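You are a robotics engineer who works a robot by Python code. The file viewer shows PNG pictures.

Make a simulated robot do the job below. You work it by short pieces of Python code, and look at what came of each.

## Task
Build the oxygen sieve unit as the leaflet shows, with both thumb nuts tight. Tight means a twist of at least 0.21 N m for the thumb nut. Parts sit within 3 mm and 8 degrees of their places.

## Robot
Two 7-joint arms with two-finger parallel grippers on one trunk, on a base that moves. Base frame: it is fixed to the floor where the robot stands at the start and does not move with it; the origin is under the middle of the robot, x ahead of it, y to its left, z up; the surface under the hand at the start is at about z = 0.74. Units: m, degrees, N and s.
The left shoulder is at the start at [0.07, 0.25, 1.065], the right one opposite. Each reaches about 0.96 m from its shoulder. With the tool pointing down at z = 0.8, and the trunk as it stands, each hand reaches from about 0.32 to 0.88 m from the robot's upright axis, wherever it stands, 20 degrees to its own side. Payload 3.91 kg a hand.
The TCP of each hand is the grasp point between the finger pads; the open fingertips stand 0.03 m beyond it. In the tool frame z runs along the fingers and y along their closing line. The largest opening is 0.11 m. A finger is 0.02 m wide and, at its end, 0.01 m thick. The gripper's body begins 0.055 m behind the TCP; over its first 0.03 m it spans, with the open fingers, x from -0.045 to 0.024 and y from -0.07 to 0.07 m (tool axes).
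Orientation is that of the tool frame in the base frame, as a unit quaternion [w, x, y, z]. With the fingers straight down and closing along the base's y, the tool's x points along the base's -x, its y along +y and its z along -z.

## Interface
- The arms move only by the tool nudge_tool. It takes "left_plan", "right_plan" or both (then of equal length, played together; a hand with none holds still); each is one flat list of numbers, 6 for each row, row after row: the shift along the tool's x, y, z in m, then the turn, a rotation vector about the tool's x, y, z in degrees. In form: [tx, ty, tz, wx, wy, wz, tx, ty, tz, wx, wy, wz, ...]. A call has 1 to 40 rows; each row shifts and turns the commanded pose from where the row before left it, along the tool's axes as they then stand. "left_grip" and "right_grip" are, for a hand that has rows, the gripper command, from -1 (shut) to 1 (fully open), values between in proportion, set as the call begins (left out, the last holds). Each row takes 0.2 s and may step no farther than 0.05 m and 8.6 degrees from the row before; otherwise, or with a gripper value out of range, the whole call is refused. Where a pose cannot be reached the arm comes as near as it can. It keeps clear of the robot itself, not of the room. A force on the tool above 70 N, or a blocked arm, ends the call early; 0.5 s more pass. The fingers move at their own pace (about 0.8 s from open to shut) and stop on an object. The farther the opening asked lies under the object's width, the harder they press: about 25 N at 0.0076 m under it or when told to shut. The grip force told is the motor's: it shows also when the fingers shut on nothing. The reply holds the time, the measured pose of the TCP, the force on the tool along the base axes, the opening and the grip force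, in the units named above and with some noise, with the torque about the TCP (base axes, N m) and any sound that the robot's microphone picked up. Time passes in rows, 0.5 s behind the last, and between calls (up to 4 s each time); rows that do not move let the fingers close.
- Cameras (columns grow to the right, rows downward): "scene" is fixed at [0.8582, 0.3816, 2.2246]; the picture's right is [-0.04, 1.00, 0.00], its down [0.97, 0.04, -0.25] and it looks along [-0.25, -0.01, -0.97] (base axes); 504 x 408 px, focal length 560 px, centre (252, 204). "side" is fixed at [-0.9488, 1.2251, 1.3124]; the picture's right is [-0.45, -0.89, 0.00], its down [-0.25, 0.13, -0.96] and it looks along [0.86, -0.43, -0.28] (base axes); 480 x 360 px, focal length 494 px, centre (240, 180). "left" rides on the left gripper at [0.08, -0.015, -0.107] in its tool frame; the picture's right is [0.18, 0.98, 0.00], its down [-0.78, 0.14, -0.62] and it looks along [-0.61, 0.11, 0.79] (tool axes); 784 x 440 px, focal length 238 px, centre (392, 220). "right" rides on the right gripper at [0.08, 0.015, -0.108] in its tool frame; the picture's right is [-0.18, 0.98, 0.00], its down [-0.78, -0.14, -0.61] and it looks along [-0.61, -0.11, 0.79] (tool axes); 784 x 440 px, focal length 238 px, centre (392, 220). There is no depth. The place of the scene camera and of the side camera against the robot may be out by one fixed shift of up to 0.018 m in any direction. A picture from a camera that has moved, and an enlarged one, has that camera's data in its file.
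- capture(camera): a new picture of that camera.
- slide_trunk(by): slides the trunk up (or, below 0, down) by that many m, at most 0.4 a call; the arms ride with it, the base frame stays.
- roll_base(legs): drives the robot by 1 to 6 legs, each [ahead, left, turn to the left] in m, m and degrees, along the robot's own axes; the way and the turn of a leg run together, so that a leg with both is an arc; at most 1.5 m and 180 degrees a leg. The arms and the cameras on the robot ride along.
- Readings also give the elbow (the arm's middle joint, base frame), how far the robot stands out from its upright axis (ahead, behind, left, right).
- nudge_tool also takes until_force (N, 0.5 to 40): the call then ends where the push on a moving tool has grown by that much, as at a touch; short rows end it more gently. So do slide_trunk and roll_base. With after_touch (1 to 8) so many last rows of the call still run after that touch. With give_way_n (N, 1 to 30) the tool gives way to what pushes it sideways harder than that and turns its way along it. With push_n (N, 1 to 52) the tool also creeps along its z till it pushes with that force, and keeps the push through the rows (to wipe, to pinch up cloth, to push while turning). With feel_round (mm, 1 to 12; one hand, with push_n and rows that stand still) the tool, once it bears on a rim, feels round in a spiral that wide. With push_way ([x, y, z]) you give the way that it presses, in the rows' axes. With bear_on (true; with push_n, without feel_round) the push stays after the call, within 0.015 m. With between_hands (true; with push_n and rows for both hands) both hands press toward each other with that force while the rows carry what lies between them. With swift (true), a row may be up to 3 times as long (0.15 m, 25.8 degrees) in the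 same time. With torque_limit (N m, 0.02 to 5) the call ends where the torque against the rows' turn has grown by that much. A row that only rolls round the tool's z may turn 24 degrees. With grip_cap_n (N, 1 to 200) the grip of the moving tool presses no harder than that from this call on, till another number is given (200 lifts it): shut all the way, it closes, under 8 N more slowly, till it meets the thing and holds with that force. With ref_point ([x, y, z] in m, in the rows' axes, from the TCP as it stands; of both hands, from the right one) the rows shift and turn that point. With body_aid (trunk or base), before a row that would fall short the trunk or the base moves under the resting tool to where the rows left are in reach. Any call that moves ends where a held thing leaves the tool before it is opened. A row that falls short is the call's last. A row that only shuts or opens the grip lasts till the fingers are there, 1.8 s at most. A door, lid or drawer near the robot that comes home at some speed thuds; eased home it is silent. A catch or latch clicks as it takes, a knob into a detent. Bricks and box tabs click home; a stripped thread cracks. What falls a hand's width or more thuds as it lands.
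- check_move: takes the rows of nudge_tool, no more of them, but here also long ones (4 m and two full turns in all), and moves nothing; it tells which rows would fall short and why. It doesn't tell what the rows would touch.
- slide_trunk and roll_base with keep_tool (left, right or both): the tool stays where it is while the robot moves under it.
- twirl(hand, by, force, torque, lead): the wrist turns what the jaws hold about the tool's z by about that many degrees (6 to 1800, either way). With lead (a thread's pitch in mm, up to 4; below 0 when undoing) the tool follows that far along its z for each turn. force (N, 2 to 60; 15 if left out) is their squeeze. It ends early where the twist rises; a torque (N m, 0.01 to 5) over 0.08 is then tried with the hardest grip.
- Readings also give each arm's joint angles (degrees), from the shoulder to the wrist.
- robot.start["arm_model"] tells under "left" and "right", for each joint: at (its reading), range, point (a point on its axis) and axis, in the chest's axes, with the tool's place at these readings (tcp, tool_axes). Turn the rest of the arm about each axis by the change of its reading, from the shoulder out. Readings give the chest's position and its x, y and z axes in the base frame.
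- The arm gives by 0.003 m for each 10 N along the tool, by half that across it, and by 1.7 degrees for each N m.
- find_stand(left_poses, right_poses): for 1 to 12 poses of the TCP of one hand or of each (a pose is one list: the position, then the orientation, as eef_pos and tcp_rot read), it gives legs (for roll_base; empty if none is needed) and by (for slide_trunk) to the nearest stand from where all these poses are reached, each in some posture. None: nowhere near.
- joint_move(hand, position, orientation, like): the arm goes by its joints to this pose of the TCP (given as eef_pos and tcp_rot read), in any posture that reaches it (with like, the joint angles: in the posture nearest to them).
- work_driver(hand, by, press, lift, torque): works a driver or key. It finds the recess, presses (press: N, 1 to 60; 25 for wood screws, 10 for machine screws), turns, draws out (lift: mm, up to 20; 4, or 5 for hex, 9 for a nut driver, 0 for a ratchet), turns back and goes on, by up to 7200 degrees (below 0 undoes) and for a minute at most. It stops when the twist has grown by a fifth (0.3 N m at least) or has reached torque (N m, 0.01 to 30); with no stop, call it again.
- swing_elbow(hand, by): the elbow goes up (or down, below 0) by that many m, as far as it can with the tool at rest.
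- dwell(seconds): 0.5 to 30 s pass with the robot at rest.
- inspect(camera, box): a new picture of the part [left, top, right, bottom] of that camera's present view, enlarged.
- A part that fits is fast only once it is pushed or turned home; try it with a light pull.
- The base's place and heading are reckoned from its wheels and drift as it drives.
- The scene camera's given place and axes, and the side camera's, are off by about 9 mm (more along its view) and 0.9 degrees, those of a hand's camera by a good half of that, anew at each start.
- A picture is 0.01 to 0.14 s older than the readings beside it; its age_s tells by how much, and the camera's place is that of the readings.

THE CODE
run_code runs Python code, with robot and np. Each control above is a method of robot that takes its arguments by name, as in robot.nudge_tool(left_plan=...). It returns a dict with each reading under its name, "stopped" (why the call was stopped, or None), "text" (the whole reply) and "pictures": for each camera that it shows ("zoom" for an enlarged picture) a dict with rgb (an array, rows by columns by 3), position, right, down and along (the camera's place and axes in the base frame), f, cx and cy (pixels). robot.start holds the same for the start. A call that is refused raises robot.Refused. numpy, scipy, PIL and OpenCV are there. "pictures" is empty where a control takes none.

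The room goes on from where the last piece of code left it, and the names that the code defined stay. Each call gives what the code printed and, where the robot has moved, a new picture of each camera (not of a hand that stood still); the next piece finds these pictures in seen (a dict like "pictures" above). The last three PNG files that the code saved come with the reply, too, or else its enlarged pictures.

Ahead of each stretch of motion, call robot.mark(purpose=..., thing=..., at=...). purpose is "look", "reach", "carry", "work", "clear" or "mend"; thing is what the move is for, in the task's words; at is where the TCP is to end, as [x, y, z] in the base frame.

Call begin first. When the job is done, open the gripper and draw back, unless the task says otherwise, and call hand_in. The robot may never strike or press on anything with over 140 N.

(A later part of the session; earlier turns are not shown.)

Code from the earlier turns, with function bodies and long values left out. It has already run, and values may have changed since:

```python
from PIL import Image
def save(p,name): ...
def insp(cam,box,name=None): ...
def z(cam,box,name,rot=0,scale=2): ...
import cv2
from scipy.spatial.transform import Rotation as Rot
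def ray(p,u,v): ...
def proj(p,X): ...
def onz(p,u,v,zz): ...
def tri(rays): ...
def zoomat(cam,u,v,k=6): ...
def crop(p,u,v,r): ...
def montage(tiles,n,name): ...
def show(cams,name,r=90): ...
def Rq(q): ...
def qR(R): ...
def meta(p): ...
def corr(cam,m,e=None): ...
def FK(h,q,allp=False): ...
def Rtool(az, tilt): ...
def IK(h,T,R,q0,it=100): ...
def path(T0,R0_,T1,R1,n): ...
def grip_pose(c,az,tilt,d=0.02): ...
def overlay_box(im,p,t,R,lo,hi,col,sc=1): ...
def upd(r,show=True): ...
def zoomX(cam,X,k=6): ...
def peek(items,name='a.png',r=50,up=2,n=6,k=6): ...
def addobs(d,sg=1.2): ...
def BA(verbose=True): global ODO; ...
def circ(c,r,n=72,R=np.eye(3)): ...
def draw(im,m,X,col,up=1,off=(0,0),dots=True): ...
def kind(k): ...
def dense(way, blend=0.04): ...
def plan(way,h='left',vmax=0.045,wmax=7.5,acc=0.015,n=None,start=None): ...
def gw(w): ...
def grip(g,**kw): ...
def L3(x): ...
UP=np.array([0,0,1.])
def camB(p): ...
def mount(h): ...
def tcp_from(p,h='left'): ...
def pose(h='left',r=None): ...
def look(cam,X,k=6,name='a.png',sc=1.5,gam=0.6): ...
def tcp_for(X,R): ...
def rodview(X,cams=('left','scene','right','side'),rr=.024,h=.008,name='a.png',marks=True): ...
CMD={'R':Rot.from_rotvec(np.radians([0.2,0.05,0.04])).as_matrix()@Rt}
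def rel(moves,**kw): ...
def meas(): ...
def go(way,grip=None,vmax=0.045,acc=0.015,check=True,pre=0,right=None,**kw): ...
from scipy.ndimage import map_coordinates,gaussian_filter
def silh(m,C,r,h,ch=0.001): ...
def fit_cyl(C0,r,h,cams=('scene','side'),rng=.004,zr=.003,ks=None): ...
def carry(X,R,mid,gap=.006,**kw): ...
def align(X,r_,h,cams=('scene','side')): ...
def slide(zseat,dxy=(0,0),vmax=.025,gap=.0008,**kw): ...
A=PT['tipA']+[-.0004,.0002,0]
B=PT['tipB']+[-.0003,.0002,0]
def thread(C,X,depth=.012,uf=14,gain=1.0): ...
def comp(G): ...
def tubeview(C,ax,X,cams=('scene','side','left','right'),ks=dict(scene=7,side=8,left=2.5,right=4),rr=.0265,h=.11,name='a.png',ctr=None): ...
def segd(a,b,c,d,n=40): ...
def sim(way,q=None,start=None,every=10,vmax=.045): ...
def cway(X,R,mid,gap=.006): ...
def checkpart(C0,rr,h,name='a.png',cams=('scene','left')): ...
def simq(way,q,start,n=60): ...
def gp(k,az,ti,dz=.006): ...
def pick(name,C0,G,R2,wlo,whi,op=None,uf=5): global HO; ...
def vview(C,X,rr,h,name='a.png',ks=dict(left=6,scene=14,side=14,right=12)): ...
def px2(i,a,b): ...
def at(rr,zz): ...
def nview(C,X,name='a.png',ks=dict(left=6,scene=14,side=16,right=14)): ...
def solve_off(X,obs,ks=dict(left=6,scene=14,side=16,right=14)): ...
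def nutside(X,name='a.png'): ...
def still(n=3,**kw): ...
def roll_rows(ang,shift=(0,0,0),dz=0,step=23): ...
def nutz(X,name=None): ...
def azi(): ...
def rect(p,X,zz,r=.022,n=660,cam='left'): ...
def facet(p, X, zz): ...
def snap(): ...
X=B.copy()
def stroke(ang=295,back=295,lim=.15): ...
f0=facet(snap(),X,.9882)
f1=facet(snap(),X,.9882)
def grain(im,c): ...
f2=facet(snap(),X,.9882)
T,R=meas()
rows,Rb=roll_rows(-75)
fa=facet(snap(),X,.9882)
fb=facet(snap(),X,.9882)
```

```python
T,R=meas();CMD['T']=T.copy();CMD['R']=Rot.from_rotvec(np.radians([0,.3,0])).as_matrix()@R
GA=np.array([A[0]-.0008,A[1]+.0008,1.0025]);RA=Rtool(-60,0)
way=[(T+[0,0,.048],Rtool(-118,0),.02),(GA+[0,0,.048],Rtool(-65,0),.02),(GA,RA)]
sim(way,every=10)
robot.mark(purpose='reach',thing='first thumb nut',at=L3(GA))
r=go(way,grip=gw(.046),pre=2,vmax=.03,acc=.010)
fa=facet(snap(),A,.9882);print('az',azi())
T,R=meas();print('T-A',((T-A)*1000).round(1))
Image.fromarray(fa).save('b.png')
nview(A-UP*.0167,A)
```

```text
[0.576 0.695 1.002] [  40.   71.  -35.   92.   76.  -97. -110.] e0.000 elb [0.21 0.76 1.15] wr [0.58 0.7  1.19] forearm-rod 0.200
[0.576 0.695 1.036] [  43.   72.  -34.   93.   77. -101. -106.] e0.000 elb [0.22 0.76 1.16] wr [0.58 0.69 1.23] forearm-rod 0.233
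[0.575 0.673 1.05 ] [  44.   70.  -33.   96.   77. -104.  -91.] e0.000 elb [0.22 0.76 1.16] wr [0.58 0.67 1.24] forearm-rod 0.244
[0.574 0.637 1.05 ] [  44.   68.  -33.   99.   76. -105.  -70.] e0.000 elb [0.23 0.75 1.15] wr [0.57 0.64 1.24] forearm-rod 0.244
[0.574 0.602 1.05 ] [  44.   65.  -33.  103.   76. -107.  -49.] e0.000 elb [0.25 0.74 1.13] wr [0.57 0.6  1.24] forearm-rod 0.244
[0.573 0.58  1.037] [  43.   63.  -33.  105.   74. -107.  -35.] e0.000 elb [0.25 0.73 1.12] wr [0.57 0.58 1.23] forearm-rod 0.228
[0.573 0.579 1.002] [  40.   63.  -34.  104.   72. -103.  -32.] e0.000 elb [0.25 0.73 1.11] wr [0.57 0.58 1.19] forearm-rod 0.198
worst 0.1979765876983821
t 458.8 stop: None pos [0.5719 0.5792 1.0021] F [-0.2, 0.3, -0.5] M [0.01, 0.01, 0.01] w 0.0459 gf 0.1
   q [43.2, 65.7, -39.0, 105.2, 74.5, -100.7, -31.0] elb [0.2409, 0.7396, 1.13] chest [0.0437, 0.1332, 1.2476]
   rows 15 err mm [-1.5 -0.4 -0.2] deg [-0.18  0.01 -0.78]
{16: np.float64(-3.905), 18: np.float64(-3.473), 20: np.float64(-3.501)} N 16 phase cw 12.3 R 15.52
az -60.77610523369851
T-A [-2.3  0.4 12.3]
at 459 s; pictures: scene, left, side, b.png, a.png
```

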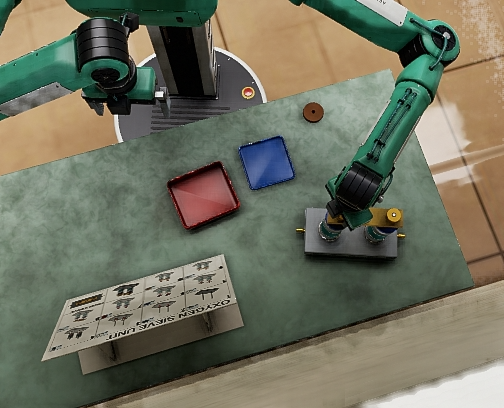

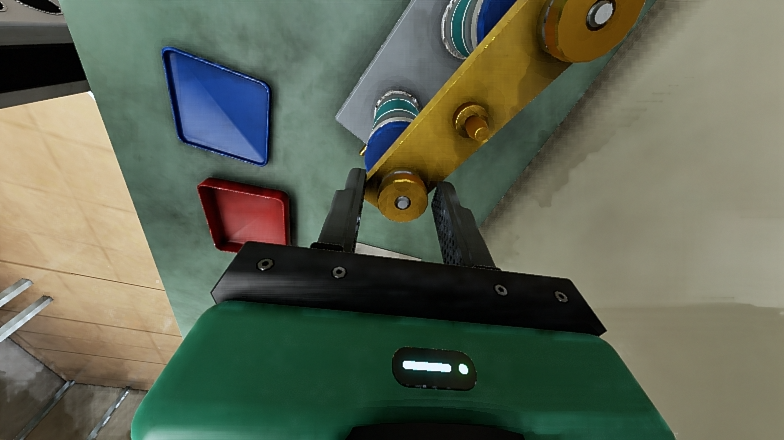

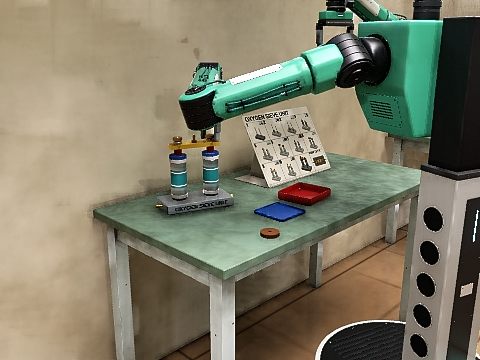

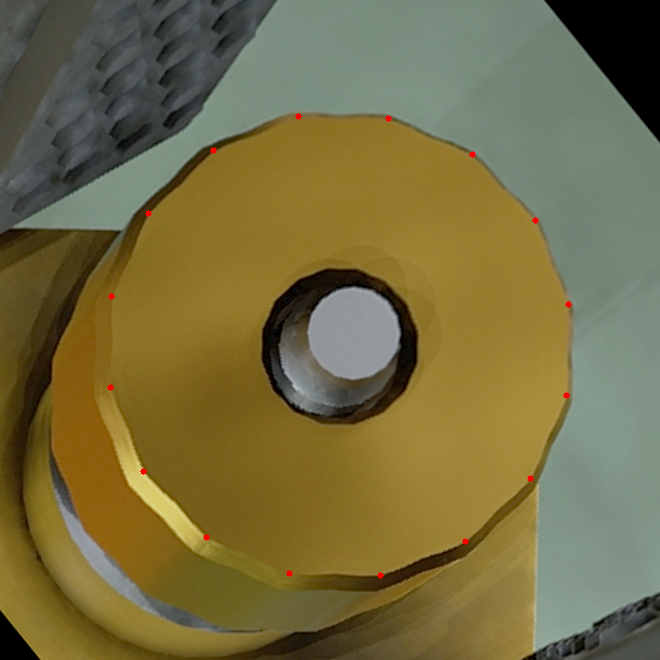

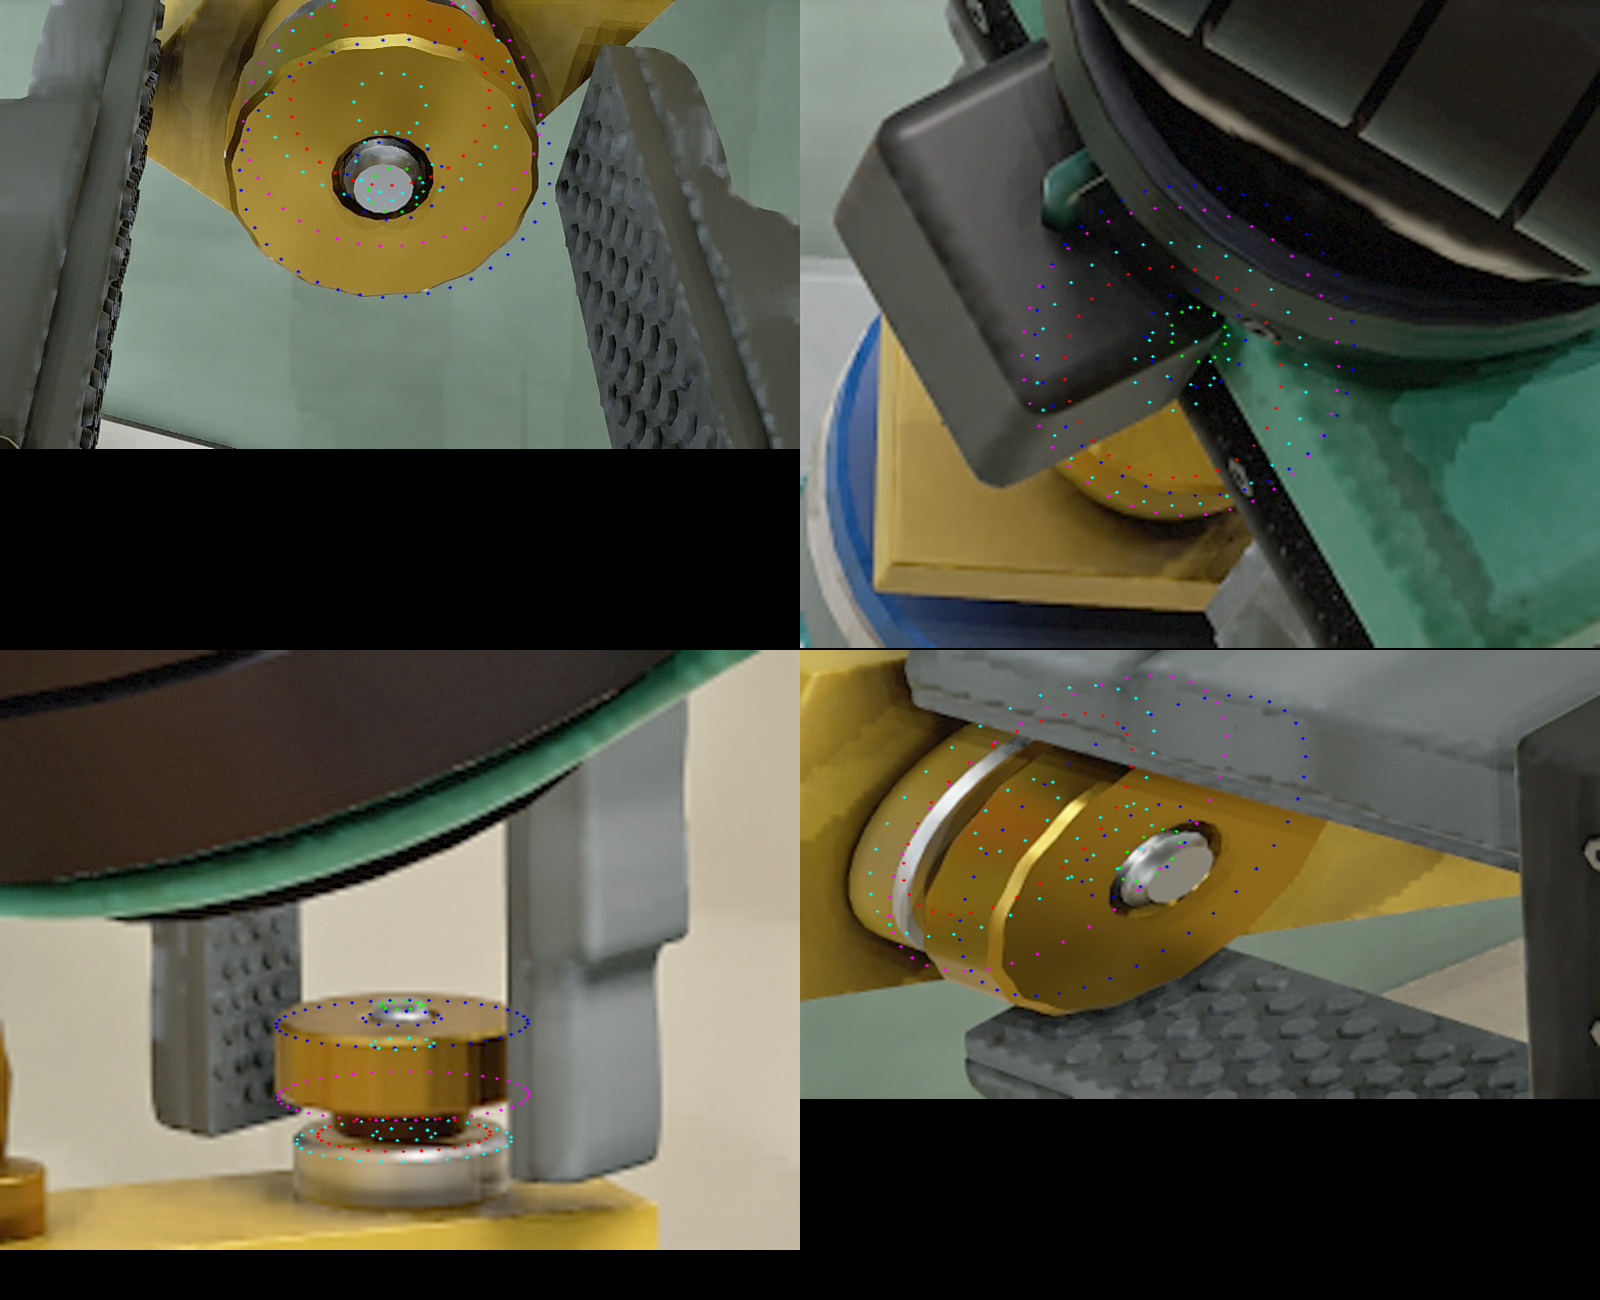

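```python
r=upd(robot.nudge_tool(left_plan=[-.0006,.001,0,0,0,0]+[0.]*30,left_grip=-1))
robot.mark(purpose='work',thing='first thumb nut',at=L3(GA))
r=upd(robot.nudge_tool(left_plan=[0,0,0,0,0,2.5]*13,torque_limit=0.28))
fb=facet(snap(),A,.9882);print('az',azi())
montage([fa,fb],2,'a.png')
```

```text
t 460.1 stop: None pos [0.5732 0.5791 1.0014] F [-1.1, 0.8, 1.3] M [-0.11, 0.17, 0.04] w 0.0309 gf 25.9
   q [43.3, 65.6, -39.0, 105.2, 74.2, -100.7, -30.9] elb [0.2405, 0.7426, 1.1315] chest [0.0435, 0.1331, 1.2476]
t 462.8 stop: stopped in row 10 (left hand): the torque grew by the amount asked; the commanded pose is now the measured one pos [0.5731 0.577  1.002 ] F [1.5, 1.0, 0.9] M [0.0, -0.01, -0.25] w 0.0304 gf 24.9
   q [44.0, 66.1, -40.1, 105.3, 74.7, -99.9, -50.2] elb [0.2409, 0.7406, 1.1314] chest [0.0437, 0.1331, 1.2476]
{16: np.float64(-3.846), 18: np.float64(-3.512), 20: np.float64(-3.422)} N 16 phase cw 12.5 R 15.48
az -80.34192970497412
at 463 s; pictures: scene, left, side, a.png
```

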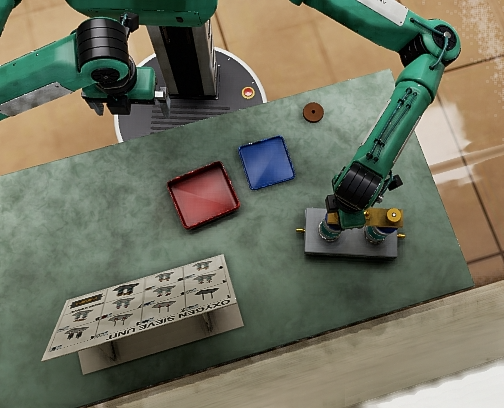

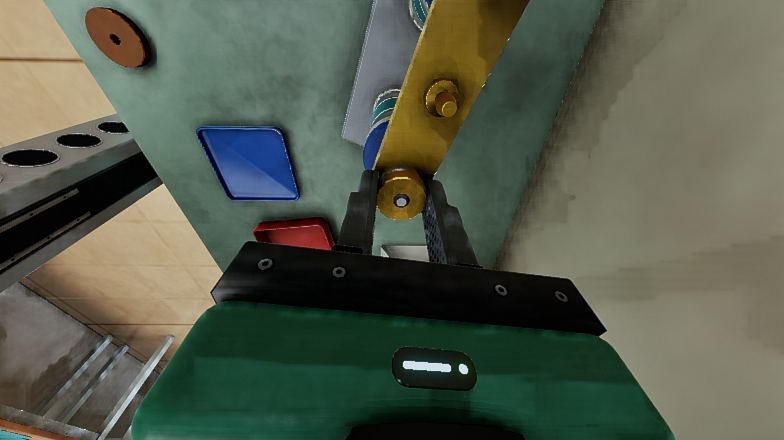

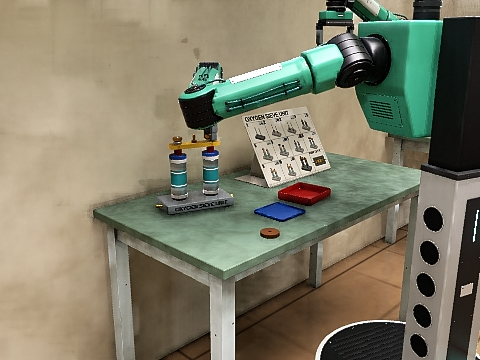

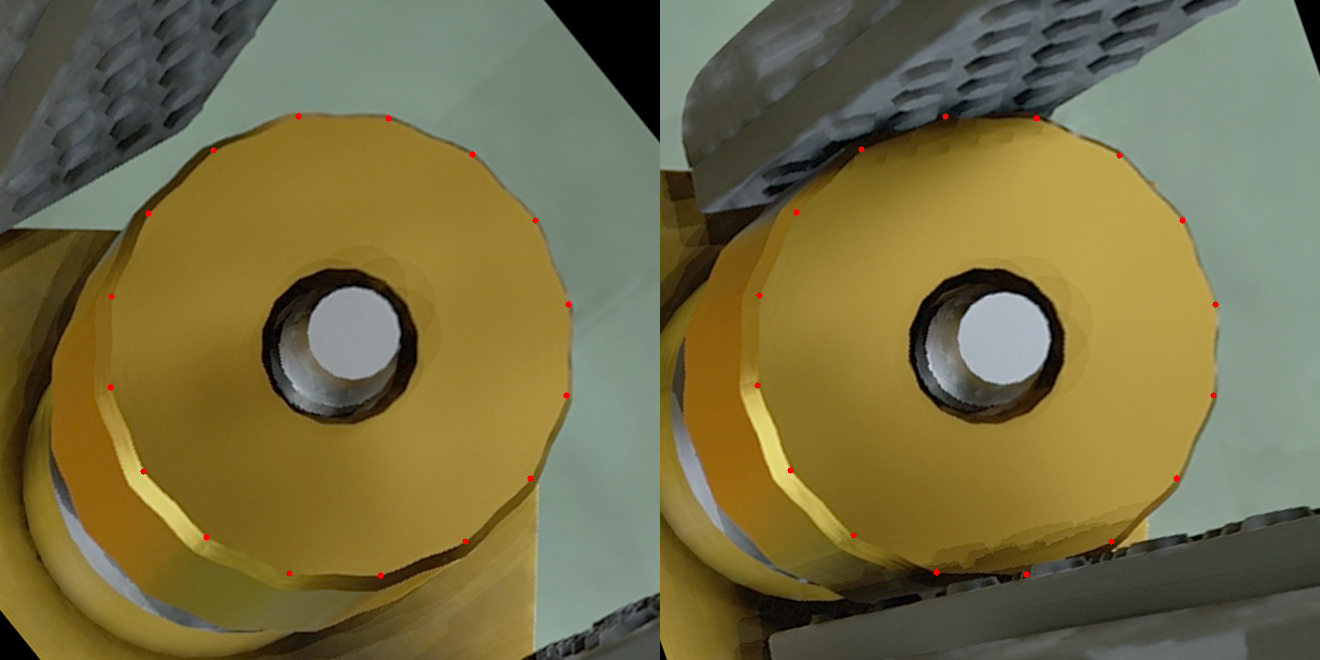

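```python
r=upd(robot.nudge_tool(left_plan=[0,0,0,0,0,2.5]*4+[0.]*12))
fc=facet(snap(),A,.9882);print('az',azi())
montage([fb,fc],2,'a.png')
```

```text
t 464.1 stop: None pos [0.573  0.5774 1.0019] F [-0.5, 1.7, 1.2] M [0.0, -0.1, 0.26] w 0.0311 gf 24.7
   q [44.4, 66.2, -40.7, 105.2, 74.8, -99.8, -58.9] elb [0.2424, 0.7439, 1.1328] chest [0.0438, 0.1333, 1.2476]
{16: np.float64(-3.829), 18: np.float64(-3.383), 20: np.float64(-3.385)} N 16 phase cw 12.6 R 15.39
az -88.92594978851557
at 464 s; pictures: scene, left, side, a.png
```

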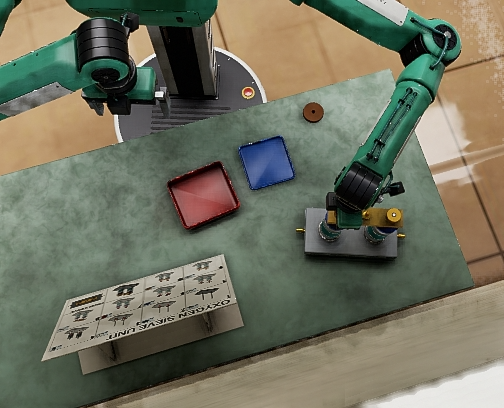

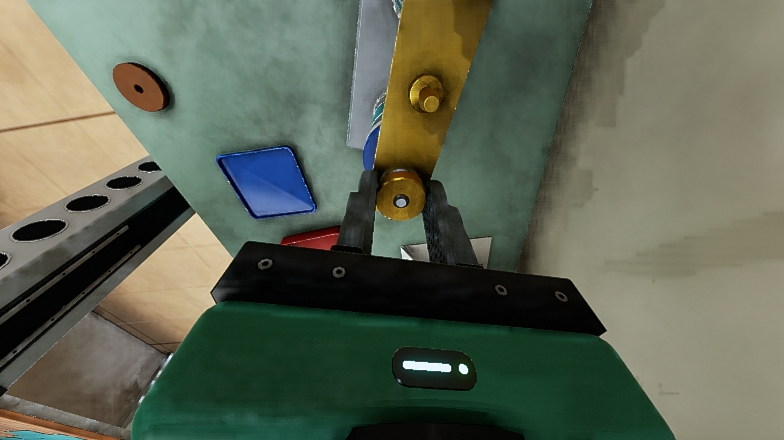

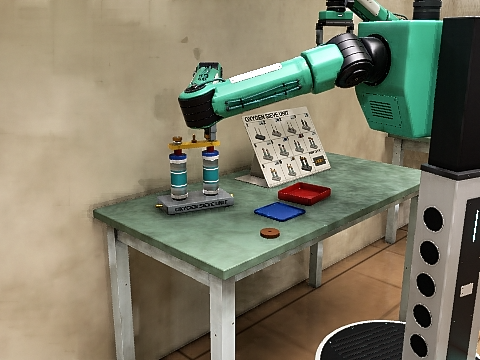

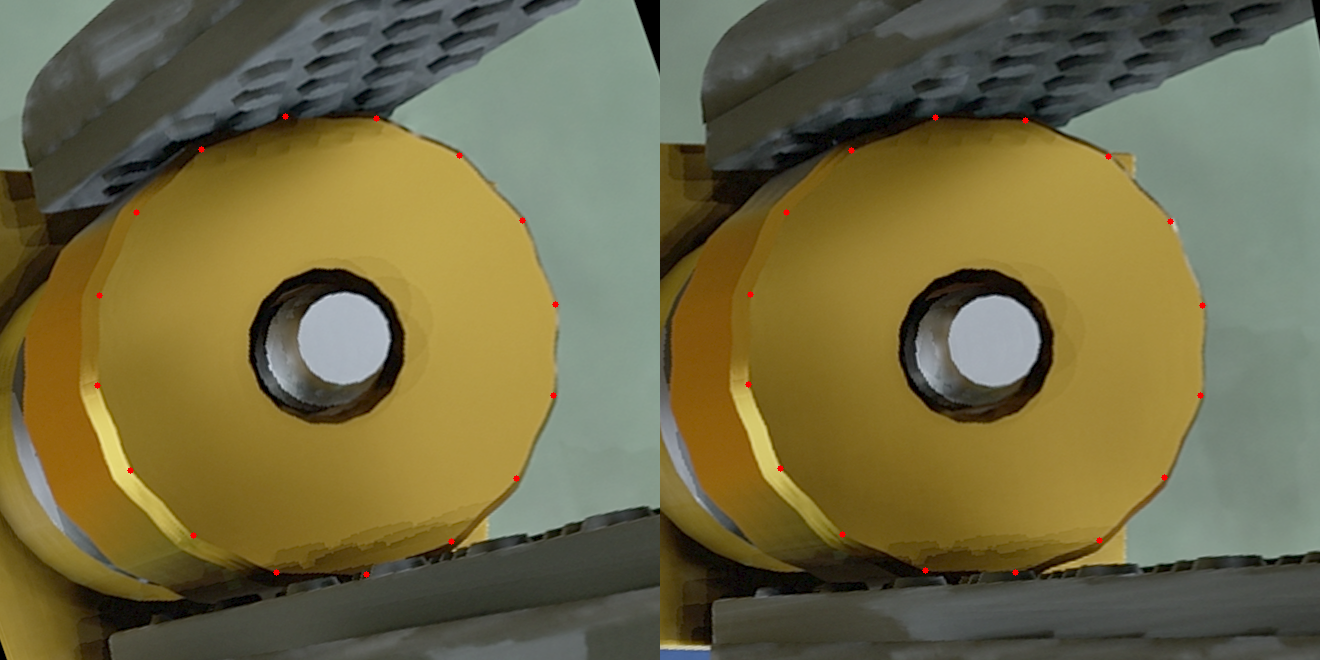

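```python
T,R=meas();CMD['T']=T.copy();CMD['R']=R
E=np.array([0.42,0.62,1.12])
robot.mark(purpose='clear',thing='oxygen sieve unit',at=L3(E))
r=go([(T+[0,0,.075],R,.03),(E,Rtool(-60,0))],grip=gw(.07),pre=2)
M=(A+B)/2;M[2]=.87
ims=[]
for cam,k in (('side',4.2),('right',2.2)):
    im,m=look(cam,M,k,None,sc=2 if cam=='side' else 1.3,gam=.7);ims.append(im)
Image.fromarray(ims[0]).save('a.png');Image.fromarray(ims[1]).save('b.png')
z_=robot.inspect(camera='side',box=[238,100,338,190])['pictures']['zoom']['rgb']
Image.fromarray(cv2.resize(z_.astype(np.uint8),None,fx=2.5,fy=2.5,interpolation=cv2.INTER_CUBIC)).save('c.png')
```

```text
t 467.2 stop: None pos [0.4199 0.6204 1.1193] F [0.0, -0.1, 0.8] M [0.0, 0.02, 0.0] w 0.07 gf 0.1
   q [46.1, 99.4, -39.2, 125.1, 99.2, -91.9, -32.1] elb [0.0837, 0.7787, 1.2934] chest [0.0445, 0.1353, 1.2459]
   rows 11 err mm [-0.1  0.6  0.3] deg [ 0.05 -0.23 -0.91]
at 467 s; pictures: scene, left, side, a.png, b.png, c.png
```

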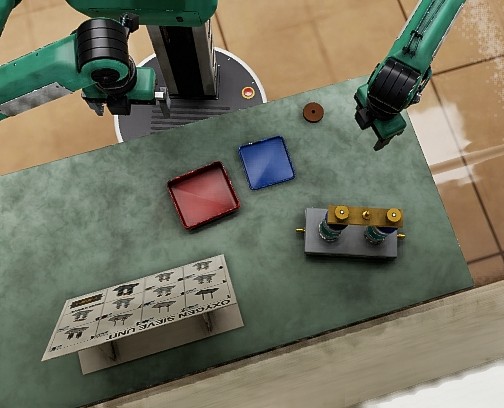

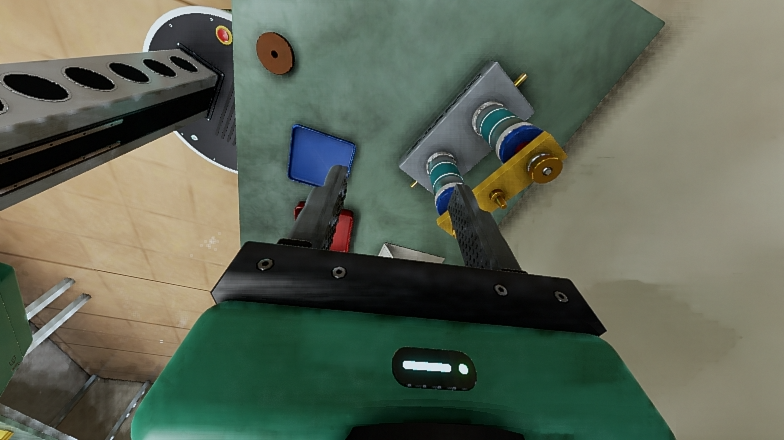

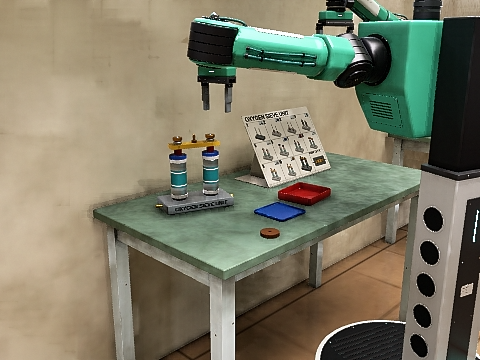

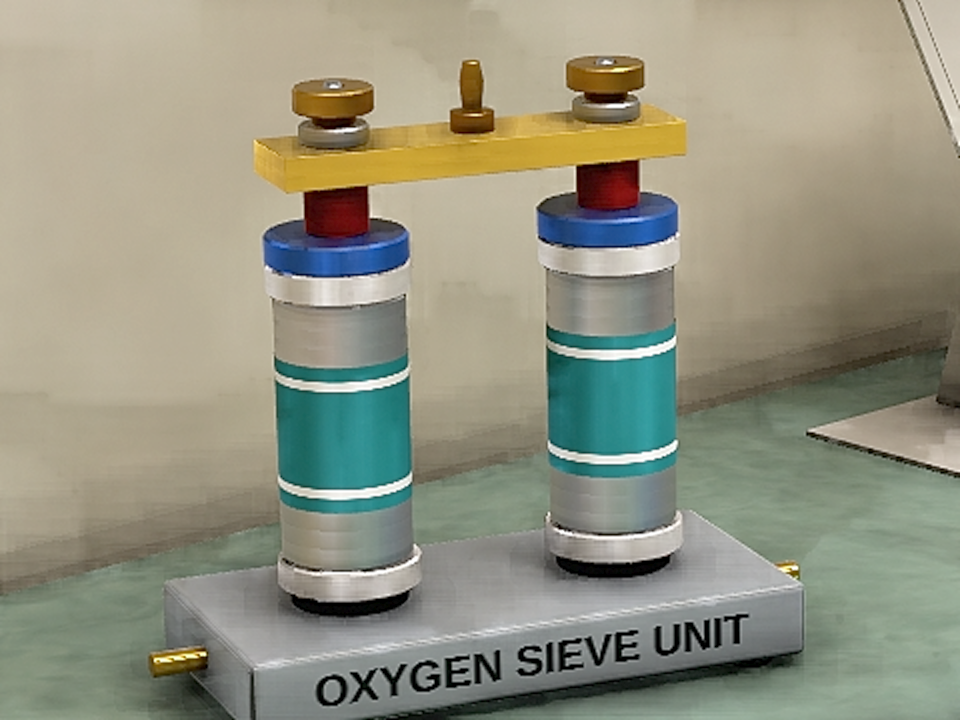

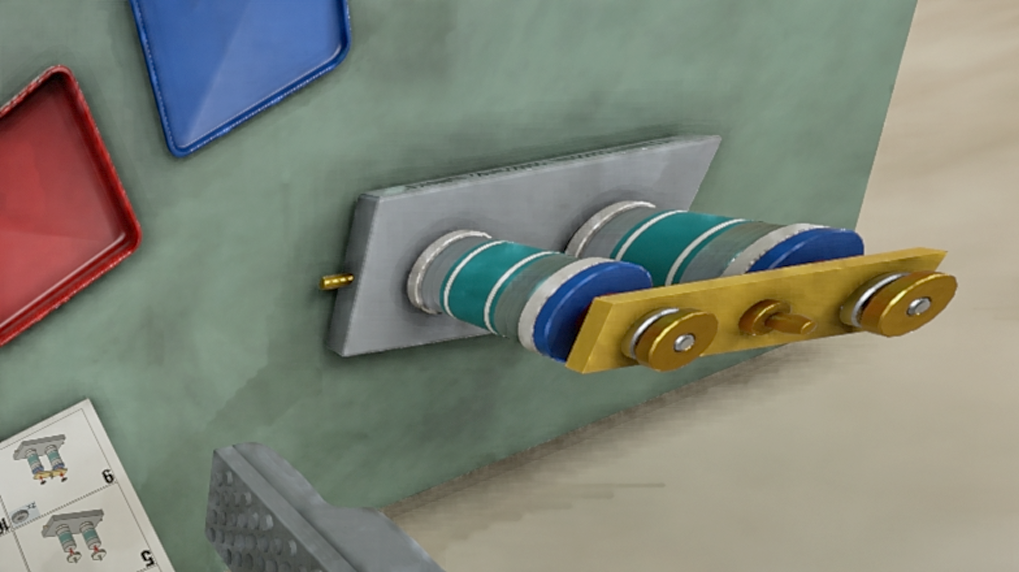

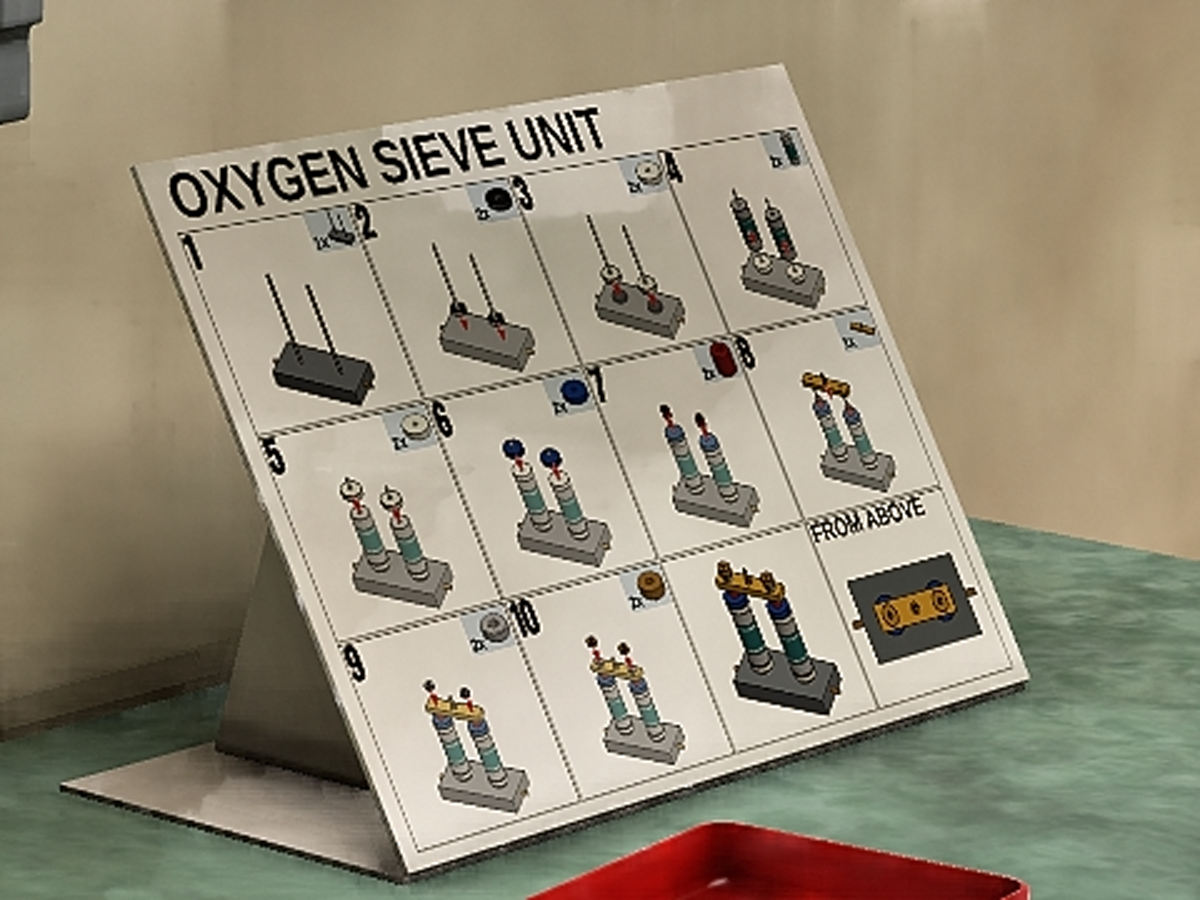

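Request:
hand_in()

```text
Handed in.
```

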